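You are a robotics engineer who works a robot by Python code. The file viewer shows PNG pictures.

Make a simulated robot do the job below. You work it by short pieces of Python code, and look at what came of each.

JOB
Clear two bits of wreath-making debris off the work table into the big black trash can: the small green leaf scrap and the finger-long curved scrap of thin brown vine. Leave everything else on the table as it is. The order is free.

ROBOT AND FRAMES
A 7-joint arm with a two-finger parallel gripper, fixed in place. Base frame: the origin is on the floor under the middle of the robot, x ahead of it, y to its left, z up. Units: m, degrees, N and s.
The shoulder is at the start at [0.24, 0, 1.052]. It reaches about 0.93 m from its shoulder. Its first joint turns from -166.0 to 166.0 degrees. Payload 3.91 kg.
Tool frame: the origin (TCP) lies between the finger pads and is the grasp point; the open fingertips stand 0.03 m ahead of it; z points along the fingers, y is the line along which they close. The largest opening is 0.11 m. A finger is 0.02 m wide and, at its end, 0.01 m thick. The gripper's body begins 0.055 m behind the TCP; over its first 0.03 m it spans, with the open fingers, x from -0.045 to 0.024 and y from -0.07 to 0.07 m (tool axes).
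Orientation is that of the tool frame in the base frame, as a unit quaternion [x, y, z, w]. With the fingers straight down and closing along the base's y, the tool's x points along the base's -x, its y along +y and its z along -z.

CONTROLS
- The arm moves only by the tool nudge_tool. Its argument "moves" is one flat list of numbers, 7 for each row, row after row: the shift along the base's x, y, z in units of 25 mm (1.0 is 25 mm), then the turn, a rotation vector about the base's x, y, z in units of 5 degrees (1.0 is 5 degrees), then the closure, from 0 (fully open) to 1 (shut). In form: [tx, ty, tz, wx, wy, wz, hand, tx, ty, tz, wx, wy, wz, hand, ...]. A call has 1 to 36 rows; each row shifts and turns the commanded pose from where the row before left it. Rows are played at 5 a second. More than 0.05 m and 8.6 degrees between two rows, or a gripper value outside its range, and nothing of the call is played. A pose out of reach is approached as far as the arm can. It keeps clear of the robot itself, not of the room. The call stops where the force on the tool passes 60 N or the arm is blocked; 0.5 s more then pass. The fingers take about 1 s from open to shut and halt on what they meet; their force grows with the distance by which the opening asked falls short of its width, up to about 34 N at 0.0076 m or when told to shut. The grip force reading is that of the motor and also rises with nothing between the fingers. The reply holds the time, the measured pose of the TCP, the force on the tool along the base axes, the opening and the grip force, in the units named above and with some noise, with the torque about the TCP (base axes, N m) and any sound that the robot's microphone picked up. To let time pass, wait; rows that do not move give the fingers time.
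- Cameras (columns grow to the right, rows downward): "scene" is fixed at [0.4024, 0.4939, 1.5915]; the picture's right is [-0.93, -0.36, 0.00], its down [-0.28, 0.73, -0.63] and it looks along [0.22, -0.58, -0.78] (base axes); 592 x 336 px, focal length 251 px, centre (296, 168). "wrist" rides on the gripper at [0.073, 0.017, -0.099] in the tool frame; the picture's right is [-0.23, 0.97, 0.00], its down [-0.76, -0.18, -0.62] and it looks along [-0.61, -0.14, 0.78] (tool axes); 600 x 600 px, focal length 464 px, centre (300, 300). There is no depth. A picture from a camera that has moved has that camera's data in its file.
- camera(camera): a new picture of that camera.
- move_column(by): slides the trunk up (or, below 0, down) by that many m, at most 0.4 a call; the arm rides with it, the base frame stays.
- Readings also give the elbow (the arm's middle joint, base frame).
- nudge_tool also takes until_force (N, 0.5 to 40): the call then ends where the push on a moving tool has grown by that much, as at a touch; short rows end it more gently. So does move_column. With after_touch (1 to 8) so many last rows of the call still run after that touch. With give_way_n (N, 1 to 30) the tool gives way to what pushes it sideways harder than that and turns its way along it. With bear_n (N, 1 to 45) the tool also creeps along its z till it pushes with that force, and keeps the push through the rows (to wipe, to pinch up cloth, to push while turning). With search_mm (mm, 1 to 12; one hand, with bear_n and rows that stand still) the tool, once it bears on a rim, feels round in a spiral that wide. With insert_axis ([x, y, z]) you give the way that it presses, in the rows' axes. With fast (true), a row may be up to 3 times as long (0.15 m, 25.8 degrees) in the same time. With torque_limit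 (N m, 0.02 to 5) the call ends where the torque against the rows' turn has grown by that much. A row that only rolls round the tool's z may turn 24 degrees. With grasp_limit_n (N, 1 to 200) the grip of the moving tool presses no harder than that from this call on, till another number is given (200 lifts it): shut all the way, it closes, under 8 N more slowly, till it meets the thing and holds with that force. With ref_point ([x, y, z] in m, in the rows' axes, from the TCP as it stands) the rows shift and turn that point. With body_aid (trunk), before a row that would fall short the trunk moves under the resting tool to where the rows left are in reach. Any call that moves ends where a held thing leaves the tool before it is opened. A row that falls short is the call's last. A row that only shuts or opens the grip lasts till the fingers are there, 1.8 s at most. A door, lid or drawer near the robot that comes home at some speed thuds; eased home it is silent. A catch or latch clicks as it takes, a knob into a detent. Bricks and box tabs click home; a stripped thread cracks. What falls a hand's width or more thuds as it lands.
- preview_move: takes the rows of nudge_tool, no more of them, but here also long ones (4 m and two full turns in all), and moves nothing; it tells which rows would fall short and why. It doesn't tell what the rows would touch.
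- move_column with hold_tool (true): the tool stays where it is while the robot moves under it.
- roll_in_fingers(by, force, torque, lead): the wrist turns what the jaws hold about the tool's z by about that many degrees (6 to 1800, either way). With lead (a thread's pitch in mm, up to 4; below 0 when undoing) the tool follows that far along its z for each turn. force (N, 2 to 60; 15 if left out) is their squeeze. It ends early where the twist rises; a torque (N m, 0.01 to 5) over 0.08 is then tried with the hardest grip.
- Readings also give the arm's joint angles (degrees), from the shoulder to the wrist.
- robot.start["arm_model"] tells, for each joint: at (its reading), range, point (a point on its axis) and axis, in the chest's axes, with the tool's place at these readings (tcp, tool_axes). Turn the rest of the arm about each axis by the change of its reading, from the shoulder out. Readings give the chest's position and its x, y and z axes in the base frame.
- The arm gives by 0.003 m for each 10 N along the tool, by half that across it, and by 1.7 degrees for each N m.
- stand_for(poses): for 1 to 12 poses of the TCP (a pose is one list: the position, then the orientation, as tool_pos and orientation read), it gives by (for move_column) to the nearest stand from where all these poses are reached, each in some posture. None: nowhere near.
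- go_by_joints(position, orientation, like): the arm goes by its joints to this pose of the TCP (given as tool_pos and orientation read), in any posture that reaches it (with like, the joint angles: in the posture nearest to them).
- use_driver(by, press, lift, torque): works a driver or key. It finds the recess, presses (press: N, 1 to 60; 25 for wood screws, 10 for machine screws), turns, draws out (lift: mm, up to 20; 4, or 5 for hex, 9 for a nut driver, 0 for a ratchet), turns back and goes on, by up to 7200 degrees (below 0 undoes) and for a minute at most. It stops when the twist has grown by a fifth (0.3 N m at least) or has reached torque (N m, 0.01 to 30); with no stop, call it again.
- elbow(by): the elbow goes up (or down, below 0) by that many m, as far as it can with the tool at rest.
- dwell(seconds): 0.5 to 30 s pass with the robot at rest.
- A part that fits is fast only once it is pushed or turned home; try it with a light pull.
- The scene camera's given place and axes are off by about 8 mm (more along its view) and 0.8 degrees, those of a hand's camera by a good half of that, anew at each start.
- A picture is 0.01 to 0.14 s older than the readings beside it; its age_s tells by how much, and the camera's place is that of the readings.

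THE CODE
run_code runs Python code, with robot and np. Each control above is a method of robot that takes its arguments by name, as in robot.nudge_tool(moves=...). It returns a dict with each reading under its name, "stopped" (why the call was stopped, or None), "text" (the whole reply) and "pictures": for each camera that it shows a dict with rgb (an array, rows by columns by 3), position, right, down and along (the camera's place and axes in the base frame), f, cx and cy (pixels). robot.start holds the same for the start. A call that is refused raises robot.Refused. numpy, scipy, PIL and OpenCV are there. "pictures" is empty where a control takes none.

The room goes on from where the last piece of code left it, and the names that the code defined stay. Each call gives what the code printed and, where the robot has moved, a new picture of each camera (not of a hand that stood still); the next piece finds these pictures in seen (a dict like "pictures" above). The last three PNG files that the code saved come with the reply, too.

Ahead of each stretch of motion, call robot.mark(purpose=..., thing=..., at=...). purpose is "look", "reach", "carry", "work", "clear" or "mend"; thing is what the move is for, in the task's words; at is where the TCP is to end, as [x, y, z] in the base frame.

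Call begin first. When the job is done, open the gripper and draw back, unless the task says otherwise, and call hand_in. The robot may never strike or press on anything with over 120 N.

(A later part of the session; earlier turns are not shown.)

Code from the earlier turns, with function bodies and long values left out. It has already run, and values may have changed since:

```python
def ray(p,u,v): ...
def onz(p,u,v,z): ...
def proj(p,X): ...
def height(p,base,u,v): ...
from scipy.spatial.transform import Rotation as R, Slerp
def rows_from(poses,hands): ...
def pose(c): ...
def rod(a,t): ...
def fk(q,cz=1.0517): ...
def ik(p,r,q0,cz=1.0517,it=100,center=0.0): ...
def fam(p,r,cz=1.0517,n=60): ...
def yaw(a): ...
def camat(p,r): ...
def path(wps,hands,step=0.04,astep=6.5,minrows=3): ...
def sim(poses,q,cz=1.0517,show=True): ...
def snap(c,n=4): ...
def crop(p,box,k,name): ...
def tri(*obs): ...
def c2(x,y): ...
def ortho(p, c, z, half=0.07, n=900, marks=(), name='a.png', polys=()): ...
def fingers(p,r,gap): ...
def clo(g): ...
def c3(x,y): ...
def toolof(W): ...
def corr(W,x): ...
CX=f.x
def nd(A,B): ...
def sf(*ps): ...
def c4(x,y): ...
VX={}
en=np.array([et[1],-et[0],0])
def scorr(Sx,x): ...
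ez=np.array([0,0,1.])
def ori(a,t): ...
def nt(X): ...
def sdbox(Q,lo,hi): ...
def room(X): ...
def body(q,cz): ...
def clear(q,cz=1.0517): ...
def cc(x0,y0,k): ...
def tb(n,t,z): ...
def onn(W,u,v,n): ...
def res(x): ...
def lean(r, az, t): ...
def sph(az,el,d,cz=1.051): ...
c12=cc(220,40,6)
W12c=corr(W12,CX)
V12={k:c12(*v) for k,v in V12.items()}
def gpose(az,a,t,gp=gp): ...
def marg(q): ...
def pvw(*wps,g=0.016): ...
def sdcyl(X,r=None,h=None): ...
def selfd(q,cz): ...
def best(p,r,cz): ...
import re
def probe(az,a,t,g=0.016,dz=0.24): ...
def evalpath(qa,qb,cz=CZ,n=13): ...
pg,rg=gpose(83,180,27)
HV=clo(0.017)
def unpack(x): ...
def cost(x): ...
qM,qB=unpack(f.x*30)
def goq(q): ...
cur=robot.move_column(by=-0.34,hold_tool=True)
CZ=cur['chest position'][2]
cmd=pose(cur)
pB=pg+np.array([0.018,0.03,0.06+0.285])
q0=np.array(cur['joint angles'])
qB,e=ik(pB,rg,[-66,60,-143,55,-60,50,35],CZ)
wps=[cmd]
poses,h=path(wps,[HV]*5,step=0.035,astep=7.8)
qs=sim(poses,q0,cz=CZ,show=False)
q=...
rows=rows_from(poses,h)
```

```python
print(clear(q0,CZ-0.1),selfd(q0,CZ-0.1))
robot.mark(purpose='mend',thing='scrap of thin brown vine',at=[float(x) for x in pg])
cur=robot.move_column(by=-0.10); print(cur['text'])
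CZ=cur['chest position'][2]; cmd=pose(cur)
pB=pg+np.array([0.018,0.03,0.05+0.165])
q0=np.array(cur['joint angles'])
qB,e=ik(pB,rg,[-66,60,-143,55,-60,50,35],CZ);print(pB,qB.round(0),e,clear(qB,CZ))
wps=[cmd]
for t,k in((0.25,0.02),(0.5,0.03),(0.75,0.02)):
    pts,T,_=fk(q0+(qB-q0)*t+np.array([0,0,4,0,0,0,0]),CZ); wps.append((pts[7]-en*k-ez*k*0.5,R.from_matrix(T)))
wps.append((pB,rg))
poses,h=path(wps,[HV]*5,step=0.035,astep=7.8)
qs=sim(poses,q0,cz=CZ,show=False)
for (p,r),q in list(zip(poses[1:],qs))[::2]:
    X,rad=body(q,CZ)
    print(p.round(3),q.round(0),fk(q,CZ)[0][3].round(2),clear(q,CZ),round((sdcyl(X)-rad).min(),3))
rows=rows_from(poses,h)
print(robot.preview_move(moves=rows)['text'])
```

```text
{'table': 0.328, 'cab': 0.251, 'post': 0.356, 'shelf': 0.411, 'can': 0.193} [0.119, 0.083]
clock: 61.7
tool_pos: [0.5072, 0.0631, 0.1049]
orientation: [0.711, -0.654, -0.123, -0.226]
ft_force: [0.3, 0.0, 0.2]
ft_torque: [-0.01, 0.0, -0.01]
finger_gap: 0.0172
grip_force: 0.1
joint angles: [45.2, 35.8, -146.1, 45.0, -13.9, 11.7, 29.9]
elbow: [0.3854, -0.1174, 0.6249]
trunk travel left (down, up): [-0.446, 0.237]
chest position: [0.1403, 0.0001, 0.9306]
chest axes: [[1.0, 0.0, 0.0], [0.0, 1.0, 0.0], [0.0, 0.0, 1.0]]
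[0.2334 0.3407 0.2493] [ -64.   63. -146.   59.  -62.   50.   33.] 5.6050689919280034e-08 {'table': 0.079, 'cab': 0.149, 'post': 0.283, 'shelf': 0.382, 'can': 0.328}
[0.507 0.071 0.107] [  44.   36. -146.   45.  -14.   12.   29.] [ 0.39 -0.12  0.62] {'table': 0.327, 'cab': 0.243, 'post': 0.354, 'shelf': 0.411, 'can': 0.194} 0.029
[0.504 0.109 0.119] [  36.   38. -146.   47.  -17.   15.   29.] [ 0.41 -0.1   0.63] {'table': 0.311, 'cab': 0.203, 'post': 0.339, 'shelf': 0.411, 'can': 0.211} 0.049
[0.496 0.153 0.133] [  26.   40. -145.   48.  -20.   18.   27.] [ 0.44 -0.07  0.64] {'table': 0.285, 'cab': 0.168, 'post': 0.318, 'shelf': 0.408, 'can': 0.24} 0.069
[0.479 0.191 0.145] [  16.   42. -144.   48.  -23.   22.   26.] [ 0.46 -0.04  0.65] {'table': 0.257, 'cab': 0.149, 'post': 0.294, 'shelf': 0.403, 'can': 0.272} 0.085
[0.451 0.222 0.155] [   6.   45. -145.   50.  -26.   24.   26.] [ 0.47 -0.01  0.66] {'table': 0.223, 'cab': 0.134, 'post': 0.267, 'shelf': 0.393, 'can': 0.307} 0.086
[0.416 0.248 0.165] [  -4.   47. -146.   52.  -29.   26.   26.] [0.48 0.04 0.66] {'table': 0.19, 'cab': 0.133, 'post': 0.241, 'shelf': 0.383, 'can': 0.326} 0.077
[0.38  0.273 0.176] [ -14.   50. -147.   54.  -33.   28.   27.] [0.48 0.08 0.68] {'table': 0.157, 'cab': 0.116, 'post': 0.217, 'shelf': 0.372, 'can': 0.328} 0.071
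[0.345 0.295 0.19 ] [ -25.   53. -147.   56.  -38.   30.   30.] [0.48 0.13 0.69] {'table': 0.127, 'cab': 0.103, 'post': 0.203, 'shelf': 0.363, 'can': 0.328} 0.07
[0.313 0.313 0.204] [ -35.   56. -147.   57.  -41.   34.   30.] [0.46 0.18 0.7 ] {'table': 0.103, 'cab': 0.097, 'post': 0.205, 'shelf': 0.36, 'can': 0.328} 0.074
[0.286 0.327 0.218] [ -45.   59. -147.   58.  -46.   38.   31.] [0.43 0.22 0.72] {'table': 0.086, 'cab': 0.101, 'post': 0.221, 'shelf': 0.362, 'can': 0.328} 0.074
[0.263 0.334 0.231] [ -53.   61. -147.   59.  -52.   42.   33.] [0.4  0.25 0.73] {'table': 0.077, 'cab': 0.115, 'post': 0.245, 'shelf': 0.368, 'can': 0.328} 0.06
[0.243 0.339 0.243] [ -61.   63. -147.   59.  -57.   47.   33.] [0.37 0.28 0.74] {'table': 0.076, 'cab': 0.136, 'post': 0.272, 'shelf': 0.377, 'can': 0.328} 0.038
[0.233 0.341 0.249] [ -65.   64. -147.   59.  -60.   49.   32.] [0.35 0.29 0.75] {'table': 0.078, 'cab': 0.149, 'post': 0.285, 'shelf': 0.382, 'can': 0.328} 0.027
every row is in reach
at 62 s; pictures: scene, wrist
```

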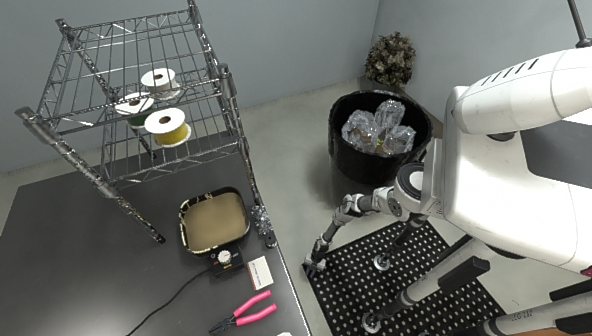

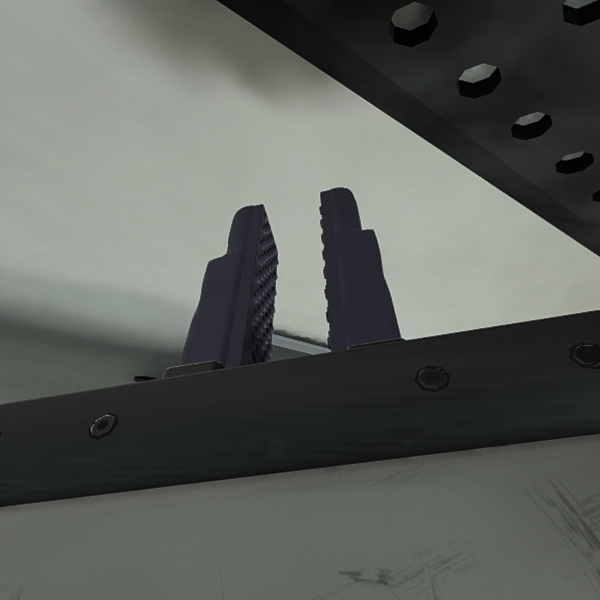

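```python
cur=robot.nudge_tool(moves=rows); print(cur['text']); cmd=poses[-1]
W13=snap('wrist'); crop(W13,(0,0,600,400),2,'a.png')
q=np.array(cur['joint angles']);CZ=cur['chest position'][2]
print([(clear(q,CZ-d),selfd(q,CZ-d)) for d in(0,0.08,0.16)])
if cur['stopped'] is None and np.linalg.norm(cmd[0]-cur['tool_pos'])<0.006 and min(selfd(q,CZ-0.16))>0.08:
    cur=robot.move_column(by=-0.16); print(cur['text']); cmd=(cmd[0]-ez*0.16,cmd[1])
    W14=snap('wrist',6); crop(W14,(100,0,500,300),3,'b.png')
```

```text
clock: 67.2
tool_pos: [0.2331, 0.3408, 0.2494]
orientation: [0.728, 0.645, -0.171, 0.156]
ft_force: [0.3, -0.4, -1.1]
ft_torque: [0.03, 0.0, 0.02]
finger_gap: 0.0172
grip_force: 0.0
joint angles: [-53.8, 55.1, -129.4, 59.5, -86.5, 62.0, 37.2]
elbow: [0.3838, 0.245, 0.7066]
joints allow a turn about the tool's z of: [130.0, -200.0]
trunk travel left (down, up): [-0.446, 0.237]
chest position: [0.1404, -0.0001, 0.9309]
chest axes: [[1.0, 0.0, 0.0], [0.0, 1.0, 0.0], [0.0, 0.0, 1.0]]
[({'table': 0.108, 'cab': 0.149, 'post': 0.267, 'shelf': 0.383, 'can': 0.328}, [0.22, 0.129]), ({'table': 0.168, 'cab': 0.149, 'post': 0.305, 'shelf': 0.434, 'can': 0.328}, [0.157, 0.118]), ({'table': 0.229, 'cab': 0.149, 'post': 0.349, 'shelf': 0.488, 'can': 0.328}, [0.098, 0.115])]
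clock: 69.7
tool_pos: [0.2341, 0.341, 0.0908]
orientation: [0.728, 0.645, -0.172, 0.156]
ft_force: [-0.1, 0.3, -0.9]
ft_torque: [-0.02, 0.01, 0.0]
finger_gap: 0.0172
grip_force: 0.1
joint angles: [-53.6, 55.1, -129.2, 59.5, -86.6, 62.2, 37.2]
elbow: [0.385, 0.2451, 0.5477]
trunk travel left (down, up): [-0.286, 0.397]
chest position: [0.1404, 0.0004, 0.7719]
chest axes: [[1.0, 0.0, 0.0], [0.0, 1.0, 0.0], [0.0, 0.0, 1.0]]
at 70 s; pictures: scene, wrist, a.png, b.png
```

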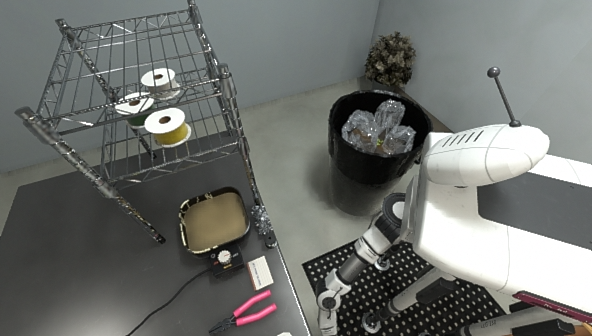

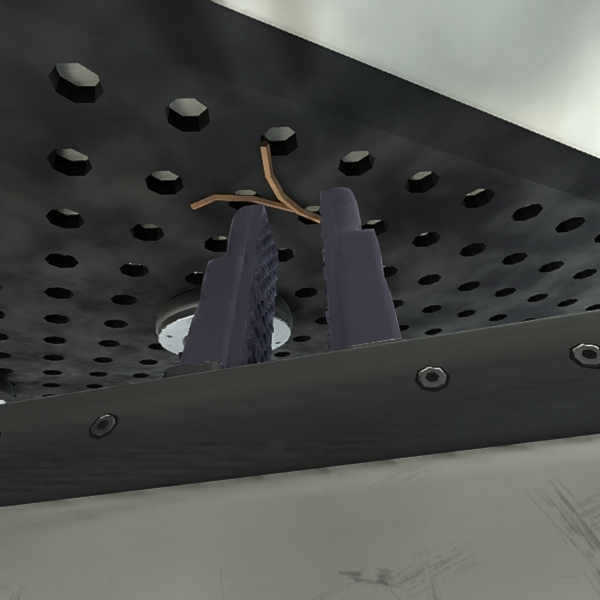

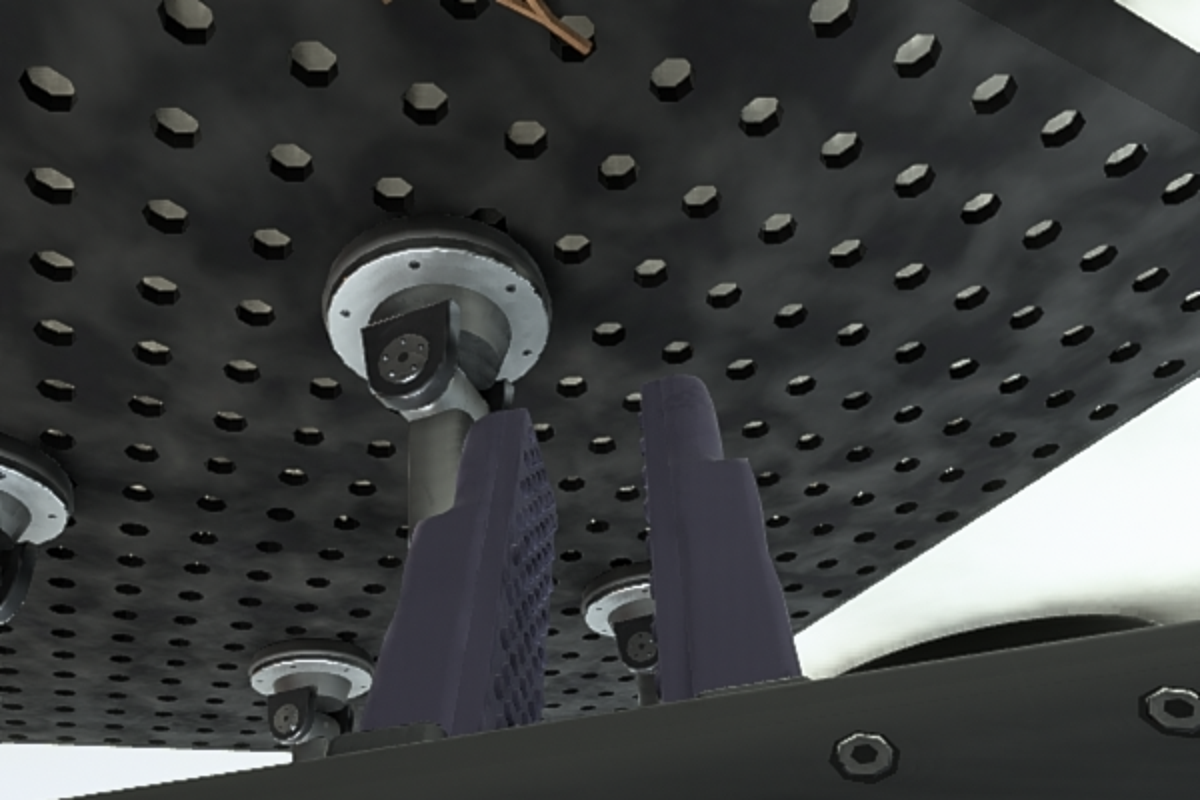

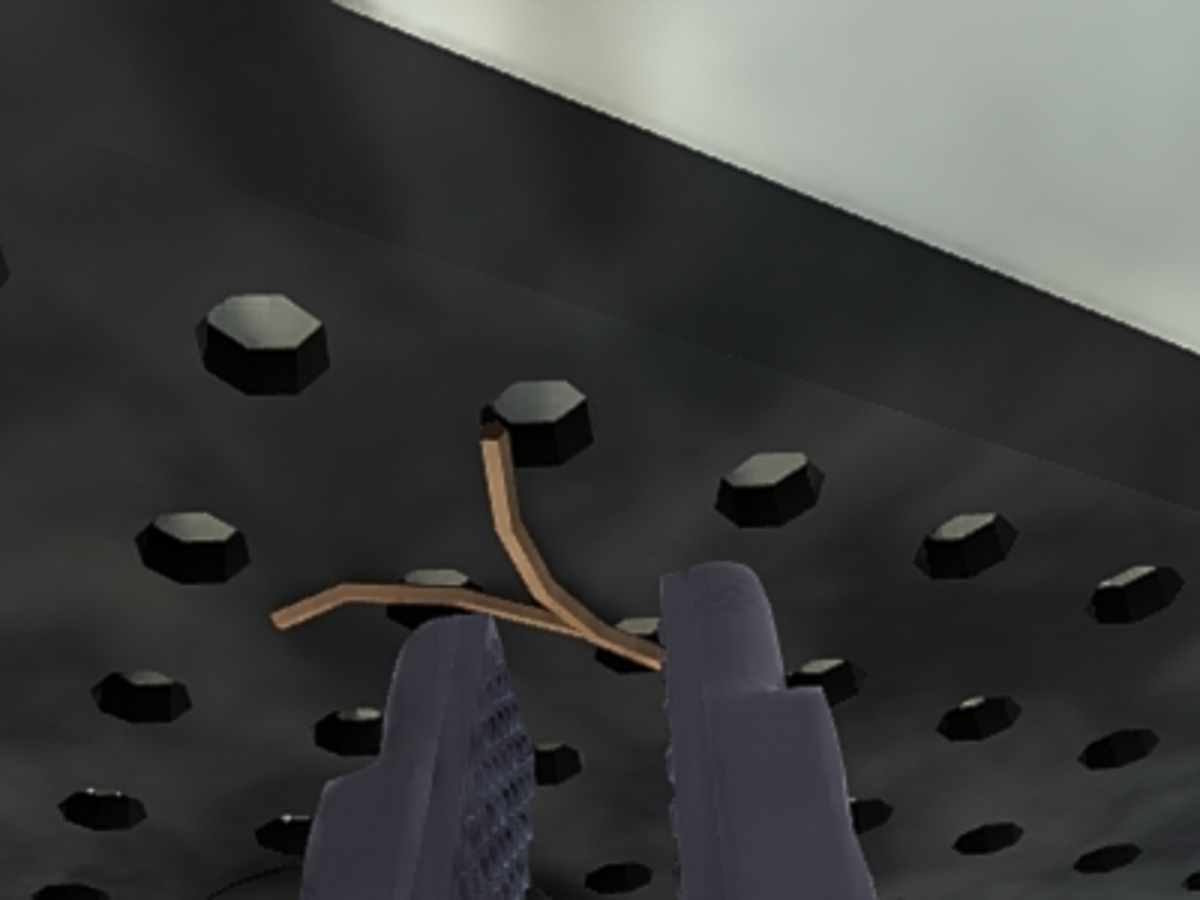

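```python
c14=cc(100,0,3);c13=cc(0,0,2);W14c=corr(W14,CX);W13c=corr(W13,CX)
V14={'bend':(493,432),'b2':(507,527),'b1':(545,592),'a1':(462,599),'a2':(343,594),'aend':(276,622)}
V14={k:c14(*v) for k,v in V14.items()}
for k in V14: print(k,tri((W12c,*V12[k]),(W14c,*V14[k])))
print('stem',tri((W12c,*V12['stem']),(W13c,*c13(589,49))))
for a,b in(((425,104),(358,731)),((314,63),(141,696)),((670,80),(822,683)),((760,117),(979,717)),((840,150),(1115,751))):
    print('hole',tri((W13c,*c13(*a)),(W14c,*c14(*b))))
for a,b in(((391,607),(537,423)),((335,754),(262,344)),((452,452),(770,489))):
    print('hole12',tri((W12c,*c12(*a)),(W14c,*c14(*b))))
b_=onz(W14c,*c14(291,349),0); print('mat thickness',height(W14c,b_,*c14(298,393)))
for z in(0.008,0.010,0.012,0.014):
    G={k:onz(W14c,*V14[k],z+VX[k][2]-0.8882) for k in V14}
    print(z,G['bend'],G['b2'],np.linalg.norm(G['bend']-G['aend']),np.linalg.norm(VX['bend']-VX['aend']),np.degrees(np.arctan2(*(G['bend']-G['b2'])[1::-1])),np.hypot(*G['aend'][:2]),np.hypot(*G['bend'][:2]))
```

```text
bend (array([0.2157, 0.313 , 0.0063]), [0.0003, 0.0003])
b2 (array([0.2121, 0.2952, 0.007 ]), [0.002, 0.002])
b1 (array([0.2132, 0.279 , 0.0074]), [0.0031, 0.0031])
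a1 (array([0.2009, 0.2842, 0.0083]), [0.0031, 0.0031])
a2 (array([0.185 , 0.293 , 0.0077]), [0.0037, 0.0037])
aend (array([0.1727, 0.2928, 0.0091]), [0.0033, 0.0033])
stem (array([0.2277, 0.2499, 0.003 ]), [0.0034, 0.0034])
hole (array([0.1644, 0.2548, 0.0071]), [0.0003, 0.0003])
hole (array([0.1381, 0.283 , 0.0083]), [0.0006, 0.0006])
hole (array([0.2474, 0.2298, 0.0072]), [0.0005, 0.0005])
hole (array([0.2746, 0.2017, 0.0065]), [0.0009, 0.0009])
hole (array([0.3011, 0.1756, 0.0076]), [0.0015, 0.0015])
hole12 (array([0.225 , 0.3118, 0.0052]), [0.0035, 0.0035])
hole12 (array([0.1981, 0.3395, 0.0062]), [0.0033, 0.0033])
hole12 (array([0.2521, 0.284 , 0.0048]), [0.0032, 0.0032])
mat thickness [0.1953 0.3315 0.0078]
0.008 [0.216  0.3145 0.008 ] [0.2114 0.2986 0.0107] 0.053595674172888935 0.052037428439461436 73.9009728567217 0.335654290356298 0.38151497048132704
0.01 [0.2166 0.3164 0.01  ] [0.2121 0.3009 0.0127] 0.05284303129613133 0.052037428439461436 73.90743984773577 0.3382971385890202 0.38349397876712565
0.012 [0.2173 0.3184 0.012 ] [0.2129 0.3031 0.0147] 0.052090388570852915 0.052037428439461436 73.914131117923 0.34093998739158893 0.3854737884005707
0.014 [0.218  0.3203 0.014 ] [0.2136 0.3053 0.0167] 0.05133774600371597 0.052037428439461436 73.92105854018054 0.3435828367508541 0.3874543870975133
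at 70 s; pictures: none, as the robot has not moved
```

```python
gp=np.array([0.2150,0.3110,0.008]); CZ=cur['chest position'][2]
ur=np.array([0.569,0.822,0])
for t in(15,18,21,24,27):
    p,r=gpose(74,180,t,gp); offs=np.arange(0.02,-0.03,-0.003)
    tx=pvw((p+ur*0.02+ez*0.02,r),*[(p+ur*o-ez*0.002,r) for o in offs],g=0.017)
    n=int(re.search(r'row (\d+)',tx).group(1)) if not tx.startswith('every') else None
    print(t,None if n is None else (offs[n-3].round(3) if n>2 else 'early'),tx[:150])
```

```text
15 -0.001 would fall short: row 10, 11, 12, 13, 14, 15, 16, 17, 18 (row 10: the arm would meet the robot's body; short by 0.003 m and 0.0 degrees; no clear post
18 -0.007 would fall short: row 12, 13, 14, 15, 16, 17, 18 (row 12: the arm would meet the robot's body; short by 0.005 m and 0.0 degrees; no clear posture reac
21 -0.013 would fall short: row 14, 15, 16, 17, 18 (row 14: the arm would meet the robot's body; short by 0.006 m and 0.0 degrees; no clear posture reaches the 
24 -0.016 would fall short: row 15, 16, 17, 18 (row 15: the arm would meet the robot's body; short by 0.004 m and 0.0 degrees; no clear posture reaches the last
27 -0.022 would fall short: row 17, 18 (row 17: the arm would meet the robot's body; short by 0.005 m and 0.0 degrees; no clear posture reaches the last pose fr
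at 70 s; pictures: scene, wrist
```

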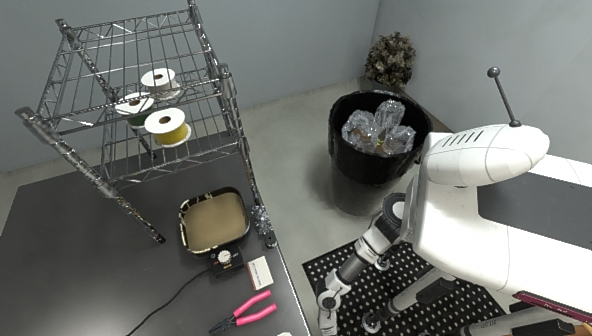

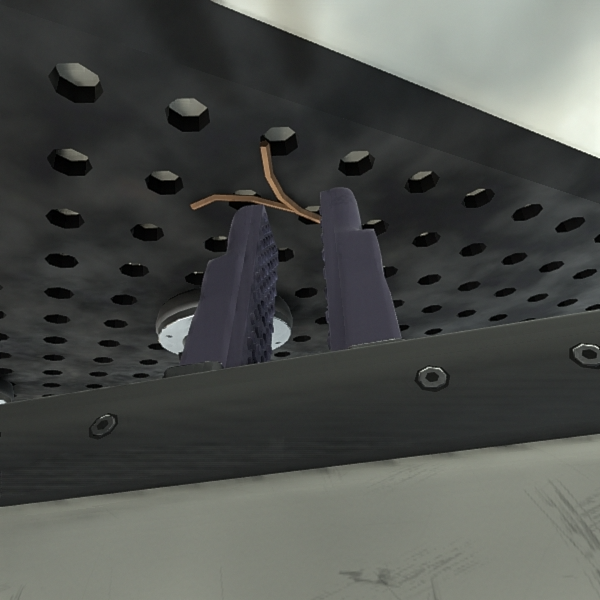

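```python
gp=np.array([0.2155,0.3125,0.008])
pg,rg=gpose(74,180,21,gp)
poses,h=path([cmd,(pg+ez*0.013+ur*0.002,rg)],[HV]*2,step=0.018)
robot.mark(purpose='mend',thing='scrap of thin brown vine',at=[float(x) for x in pg])
cur=robot.nudge_tool(moves=rows_from(poses,h)); print(cur['text']); cmd=poses[-1];print(cmd[0])
W15=snap('wrist',6); crop(W15,(150,100,400,300),5,'a.png')
```

```text
clock: 71.2
tool_pos: [0.2167, 0.3151, 0.0541]
orientation: [0.784, 0.594, -0.142, 0.11]
ft_force: [-0.7, -0.2, 0.8]
ft_torque: [0.03, 0.01, 0.03]
finger_gap: 0.0172
grip_force: 0.1
joint angles: [-48.6, 50.3, -130.6, 62.7, -96.7, 53.8, 50.1]
elbow: [0.3913, 0.2166, 0.5235]
joints allow a turn about the tool's z of: [120.0, -130.0]
trunk travel left (down, up): [-0.286, 0.397]
chest position: [0.1404, 0.0004, 0.7722]
chest axes: [[1.0, 0.0, -0.0001], [0.0, 1.0, 0.0], [0.0001, 0.0, 1.0]]
[0.217  0.3155 0.0526]
at 71 s; pictures: scene, wrist, a.png
```

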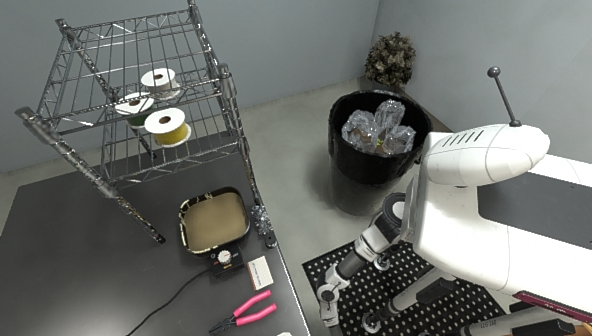

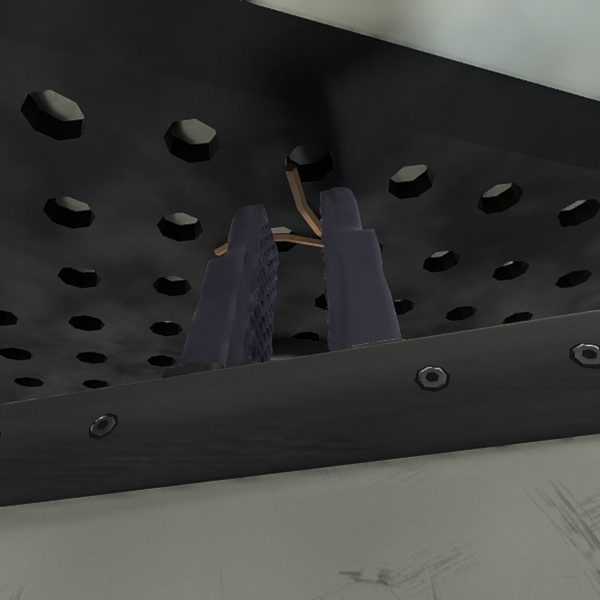

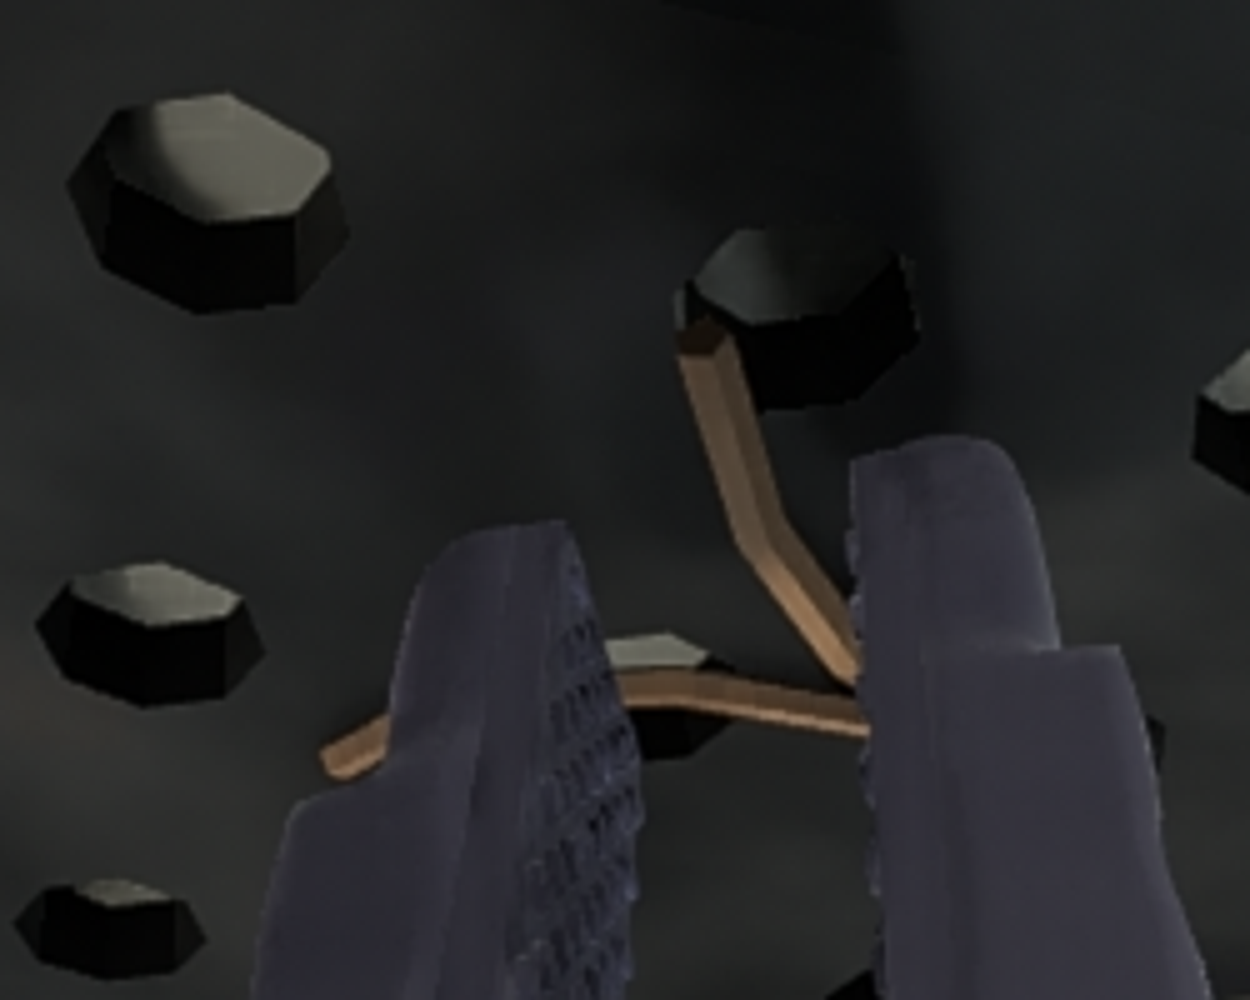

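```python
c15=cc(150,100,5);W15c=corr(W15,CX)
V15={'bend':c15(703,337),'b2':c15(765,540),'aend':c15(330,764),'a1':c15(690,690)}
for k in V15: print(k,tri((W14c,*V14[k]),(W15c,*V15[k])))
p,r=toolof(W15)
print('corner',p+r.apply([0.01,0,0.03]),p+r.apply([0.0095,0,0.0327]),'y axis',r.apply([0,1,0]))
for uv in((566,521),(851,462)):
    o,d=ray(W15c,*c15(*uv)); o=r.inv().apply(o-p);d=r.inv().apply(d); print('finger',o+d*(0.03-o[2])/d[2])
for z in(0.008,0.0095,0.011):
    G={k:onz(W15c,*V15[k],z+VX[k][2]-0.8882) for k in V15}
    print(z,G['bend'],G['b2'],np.degrees(np.arctan2(*(G['bend']-G['b2'])[1::-1])),np.linalg.norm(G['bend']-G['aend']),r.inv().apply(G['bend']-p),r.inv().apply(G['b2']-p))
```

```text
bend (array([0.218 , 0.3186, 0.0115]), [0.0009, 0.0009])
b2 (array([0.2098, 0.2927, 0.0045]), [0.0008, 0.0008])
aend (array([0.1689, 0.292 , 0.008 ]), [0.0009, 0.0009])
a1 (array([0.1974, 0.2823, 0.0066]), [0.0009, 0.0009])
corner [0.2169 0.3169 0.0232] [0.2165 0.3156 0.0208] y axis [ 0.9632 -0.2687  0.0068]
finger [ 0.011  -0.0088  0.03  ]
finger [0.0109 0.0095 0.03  ]
0.008 [0.2176 0.3165 0.008 ] [0.2132 0.2997 0.0107] 75.31785536016358 0.053436879363208324 [0.0151 0.0007 0.0443] [-0.0021  0.001   0.0479]
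0.0095 [0.2182 0.3177 0.0095] [0.2139 0.3012 0.0122] 75.33649286894656 0.052758858350026486 [0.0158 0.001  0.0424] [-0.0011  0.0013  0.0459]
0.011 [0.2188 0.319  0.011 ] [0.2145 0.3027 0.0137] 75.35570103555412 0.05208083744517479 [0.0166 0.0012 0.0405] [-0.0001  0.0015  0.044 ]
at 71 s; pictures: none, as the robot has not moved
```

```python
d0=np.array([0.963,-0.269,0])*0.0007-np.array([0.26,0.966,0])*0.003
wp=[cmd,(cmd[0]+d0*0.6-ez*0.004,rg),(cmd[0]+d0-ez*0.008,rg)]+[(cmd[0]+d0-ez*z,rg) for z in np.arange(0.0095,0.0235,0.0015)]
cur=robot.nudge_tool(moves=rows_from(wp,[HV]*30)+[0,0,-0.03,0,0,0,HV],until_force=2.5,after_touch=1); print(cur['text'])
W16=snap('wrist',6); crop(W16,(150,100,400,300),5,'a.png')
p,r=toolof(W16);print('corner',p+r.apply([0.01,0,0.03]))
```

```text
clock: 73.5
tool_pos: [0.2178, 0.3127, 0.041]
orientation: [0.784, 0.594, -0.142, 0.11]
ft_force: [0.2, -1.3, 5.0]
ft_torque: [-0.05, 0.02, 0.02]
finger_gap: 0.017
grip_force: 0.1
joint angles: [-49.9, 48.4, -130.0, 59.1, -96.1, 53.1, 48.0]
elbow: [0.3856, 0.2112, 0.514]
joints allow a turn about the tool's z of: [70.0, -30.0]
a touch in row 7; it went on from row 13
trunk travel left (down, up): [-0.286, 0.396]
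chest position: [0.1403, 0.0003, 0.7723]
chest axes: [[1.0, 0.0, 0.0001], [0.0, 1.0, 0.0001], [-0.0001, -0.0001, 1.0]]
corner [0.2168 0.3136 0.0097]
at 74 s; pictures: scene, wrist, a.png
```

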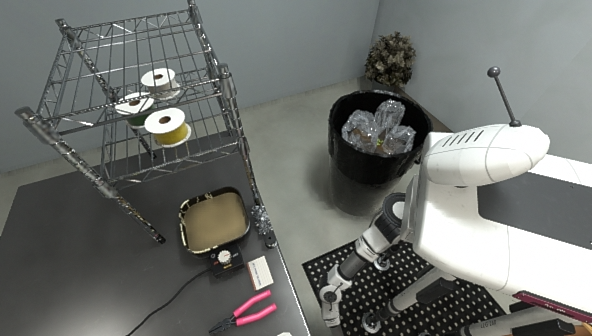

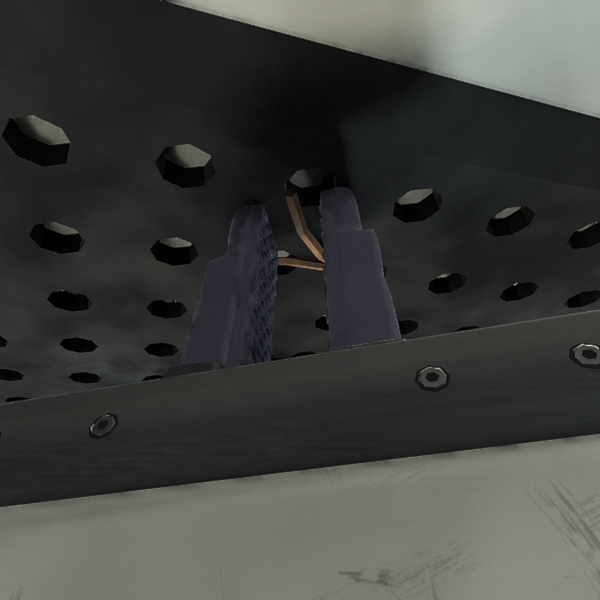

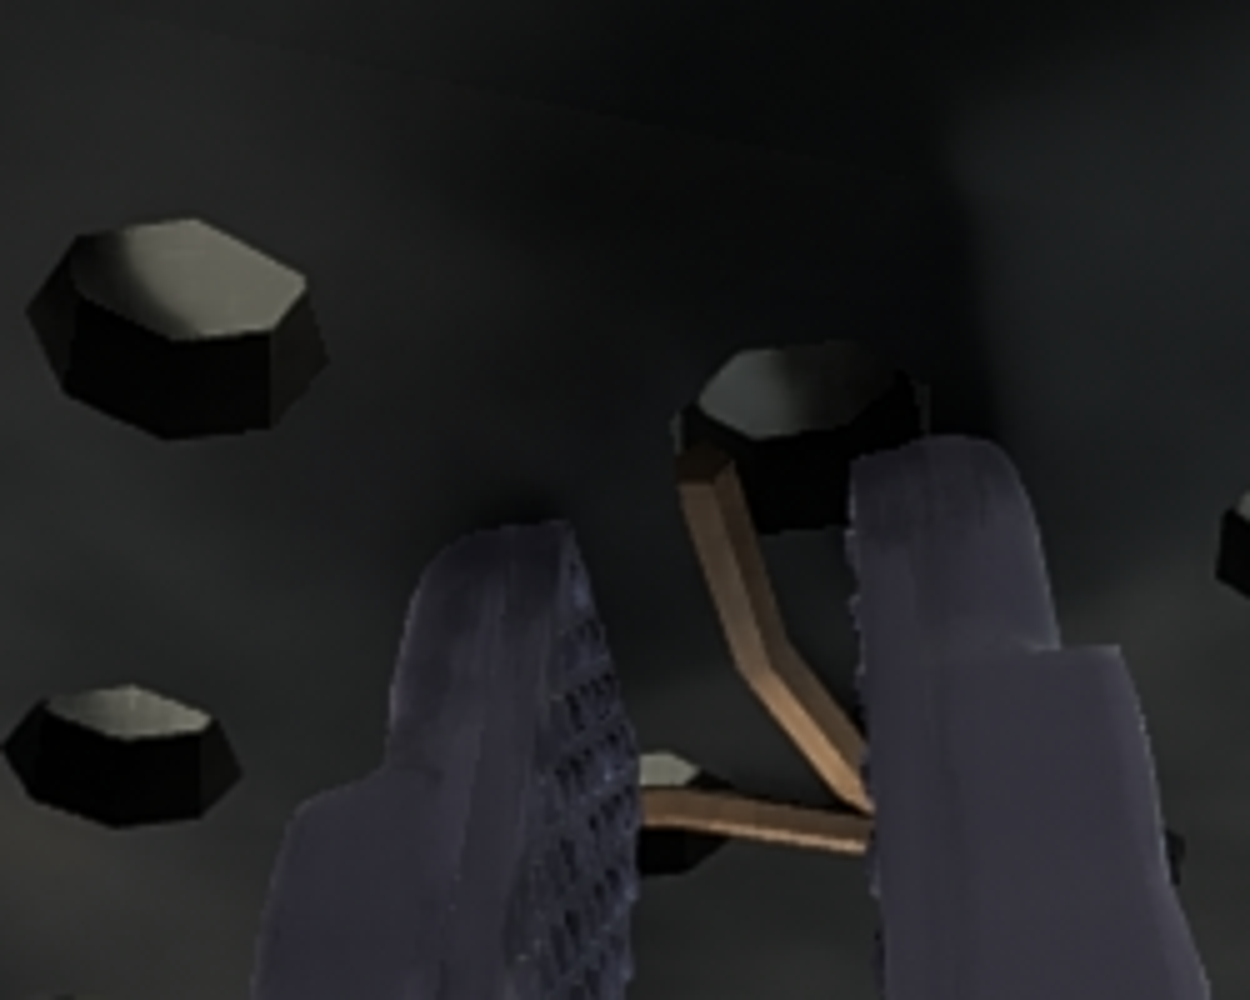

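```python
rows=[]
for g in(0.013,0.009,0.0052,0.0052): rows+=[0,0,0,0,0,0,clo(g)]
cur=robot.nudge_tool(moves=rows); print(cur['text'])
W17=snap('wrist',6); crop(W17,(150,100,400,300),5,'a.png')
```

```text
clock: 75.8
tool_pos: [0.2169, 0.3138, 0.0404]
orientation: [0.785, 0.592, -0.143, 0.113]
ft_force: [-0.1, 0.6, 2.1]
mean force: [-0.11, -0.16, 3.31]
ft_torque: [0.02, 0.05, 0.02]
finger_gap: 0.0067
grip_force: 0.2
joint angles: [-50.3, 48.3, -129.7, 58.7, -95.9, 53.4, 47.9]
elbow: [0.3809, 0.2117, 0.5129]
joints allow a turn about the tool's z of: [70.0, -30.0]
trunk travel left (down, up): [-0.286, 0.396]
chest position: [0.1404, 0.0003, 0.7722]
chest axes: [[1.0, 0.0, 0.0001], [0.0, 1.0, 0.0001], [-0.0001, -0.0001, 1.0]]
at 76 s; pictures: scene, wrist, a.png
```

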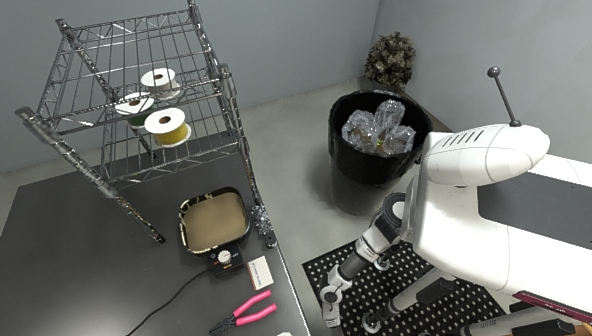

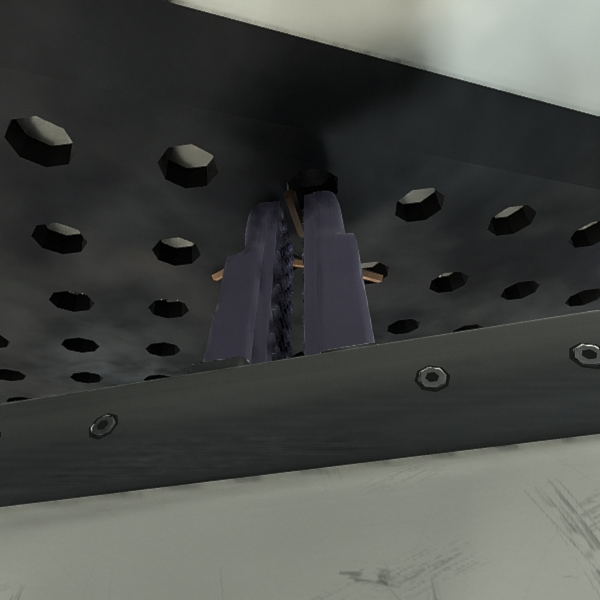

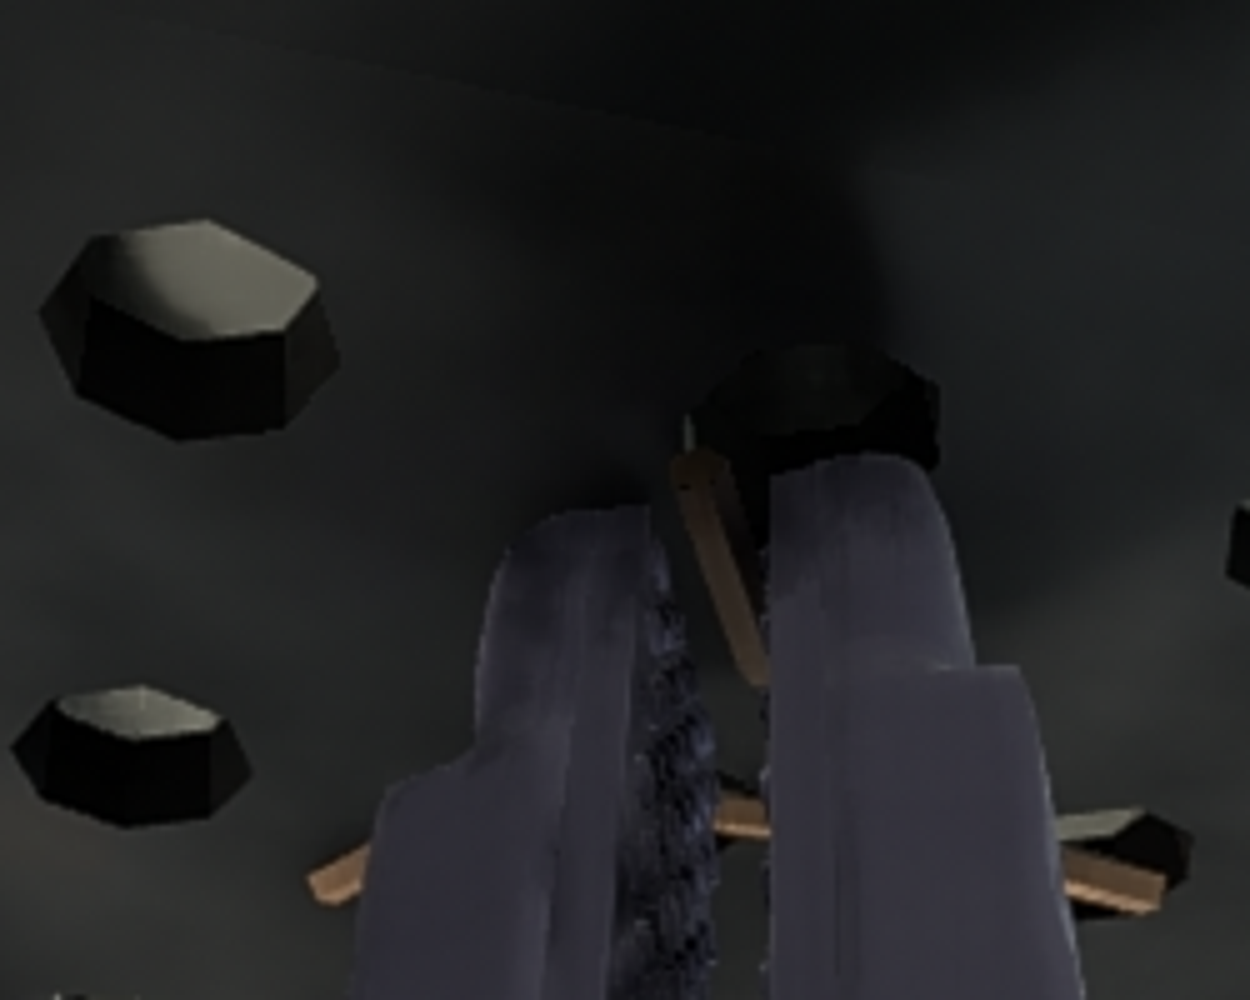

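```python
HG=clo(0.0020)
cur=robot.nudge_tool(moves=[0,0,0,0,0,0,HG]*4); print(cur['text'])
W17=snap('wrist',6); crop(W17,(150,100,400,300),5,'a.png')
```

```text
clock: 77.1
tool_pos: [0.2171, 0.3138, 0.0404]
orientation: [0.784, 0.594, -0.144, 0.111]
ft_force: [0.3, -0.6, 4.2]
mean force: [-0.87, 0.16, 3.37]
ft_torque: [-0.03, 0.01, 0.0]
finger_gap: 0.0029
grip_force: 13.9
joint angles: [-50.2, 48.2, -129.7, 58.6, -95.7, 53.4, 47.6]
elbow: [0.3839, 0.2128, 0.5142]
joints allow a turn about the tool's z of: [70.0, -30.0]
trunk travel left (down, up): [-0.286, 0.396]
chest position: [0.1404, 0.0003, 0.7722]
chest axes: [[1.0, 0.0, 0.0001], [0.0, 1.0, 0.0001], [-0.0001, -0.0001, 1.0]]
at 77 s; pictures: scene, wrist, a.png
```

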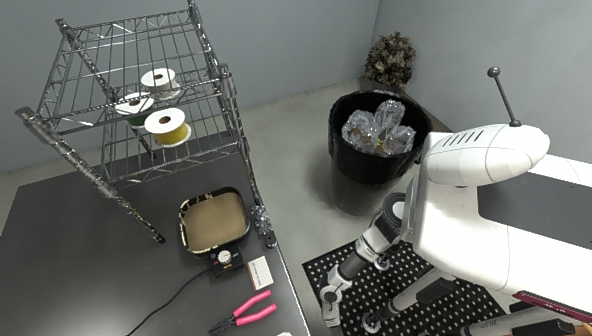

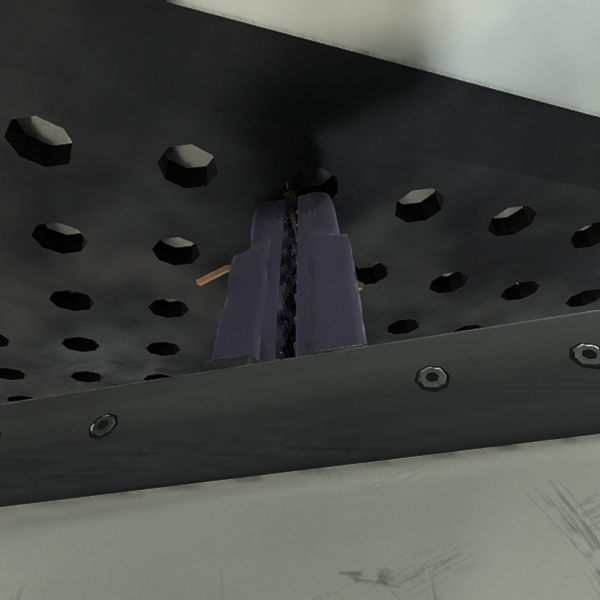

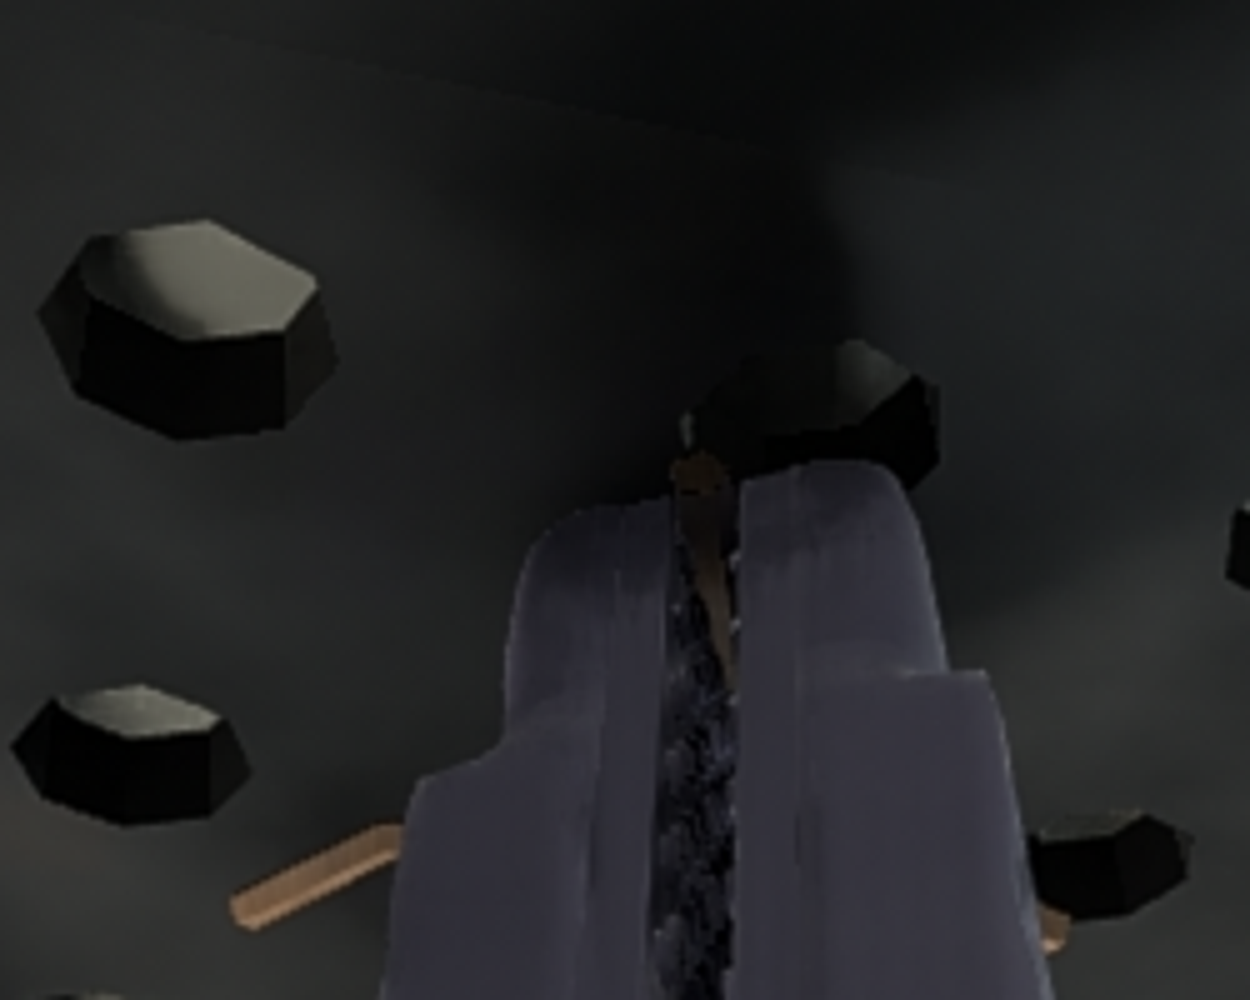

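```python
cmd=(np.array([0.2172,0.3132,0.0393]),rg)
robot.mark(purpose='carry',thing='scrap of thin brown vine',at=[0.345,-0.60,0.70])
poses,h=path([cmd,(cmd[0]+ur*0.018+ez*0.007,rg),(cmd[0]+ur*0.05+ez*0.035,rg)],[HG]*3,step=0.014)
cur=robot.nudge_tool(moves=rows_from(poses,h)); print(cur['text']); cmd=poses[-1];print(cmd[0])
W18=snap('wrist',6); crop(W18,(150,100,400,300),5,'a.png')
```

```text
clock: 78.8
tool_pos: [0.2438, 0.3537, 0.074]
orientation: [0.784, 0.593, -0.144, 0.113]
ft_force: [0.6, -0.4, 0.7]
ft_torque: [0.0, 0.02, -0.04]
finger_gap: 0.0029
grip_force: 14.0
joint angles: [-49.1, 52.6, -127.2, 59.1, -92.8, 57.4, 43.9]
elbow: [0.3961, 0.2252, 0.5354]
joints allow a turn about the tool's z of: [130.0, -210.0]
trunk travel left (down, up): [-0.286, 0.396]
chest position: [0.1404, 0.0004, 0.7722]
chest axes: [[1.0, 0.0, 0.0], [0.0, 1.0, 0.0001], [0.0, -0.0001, 1.0]]
[0.2457 0.3543 0.0743]
at 79 s; pictures: scene, wrist, a.png
```

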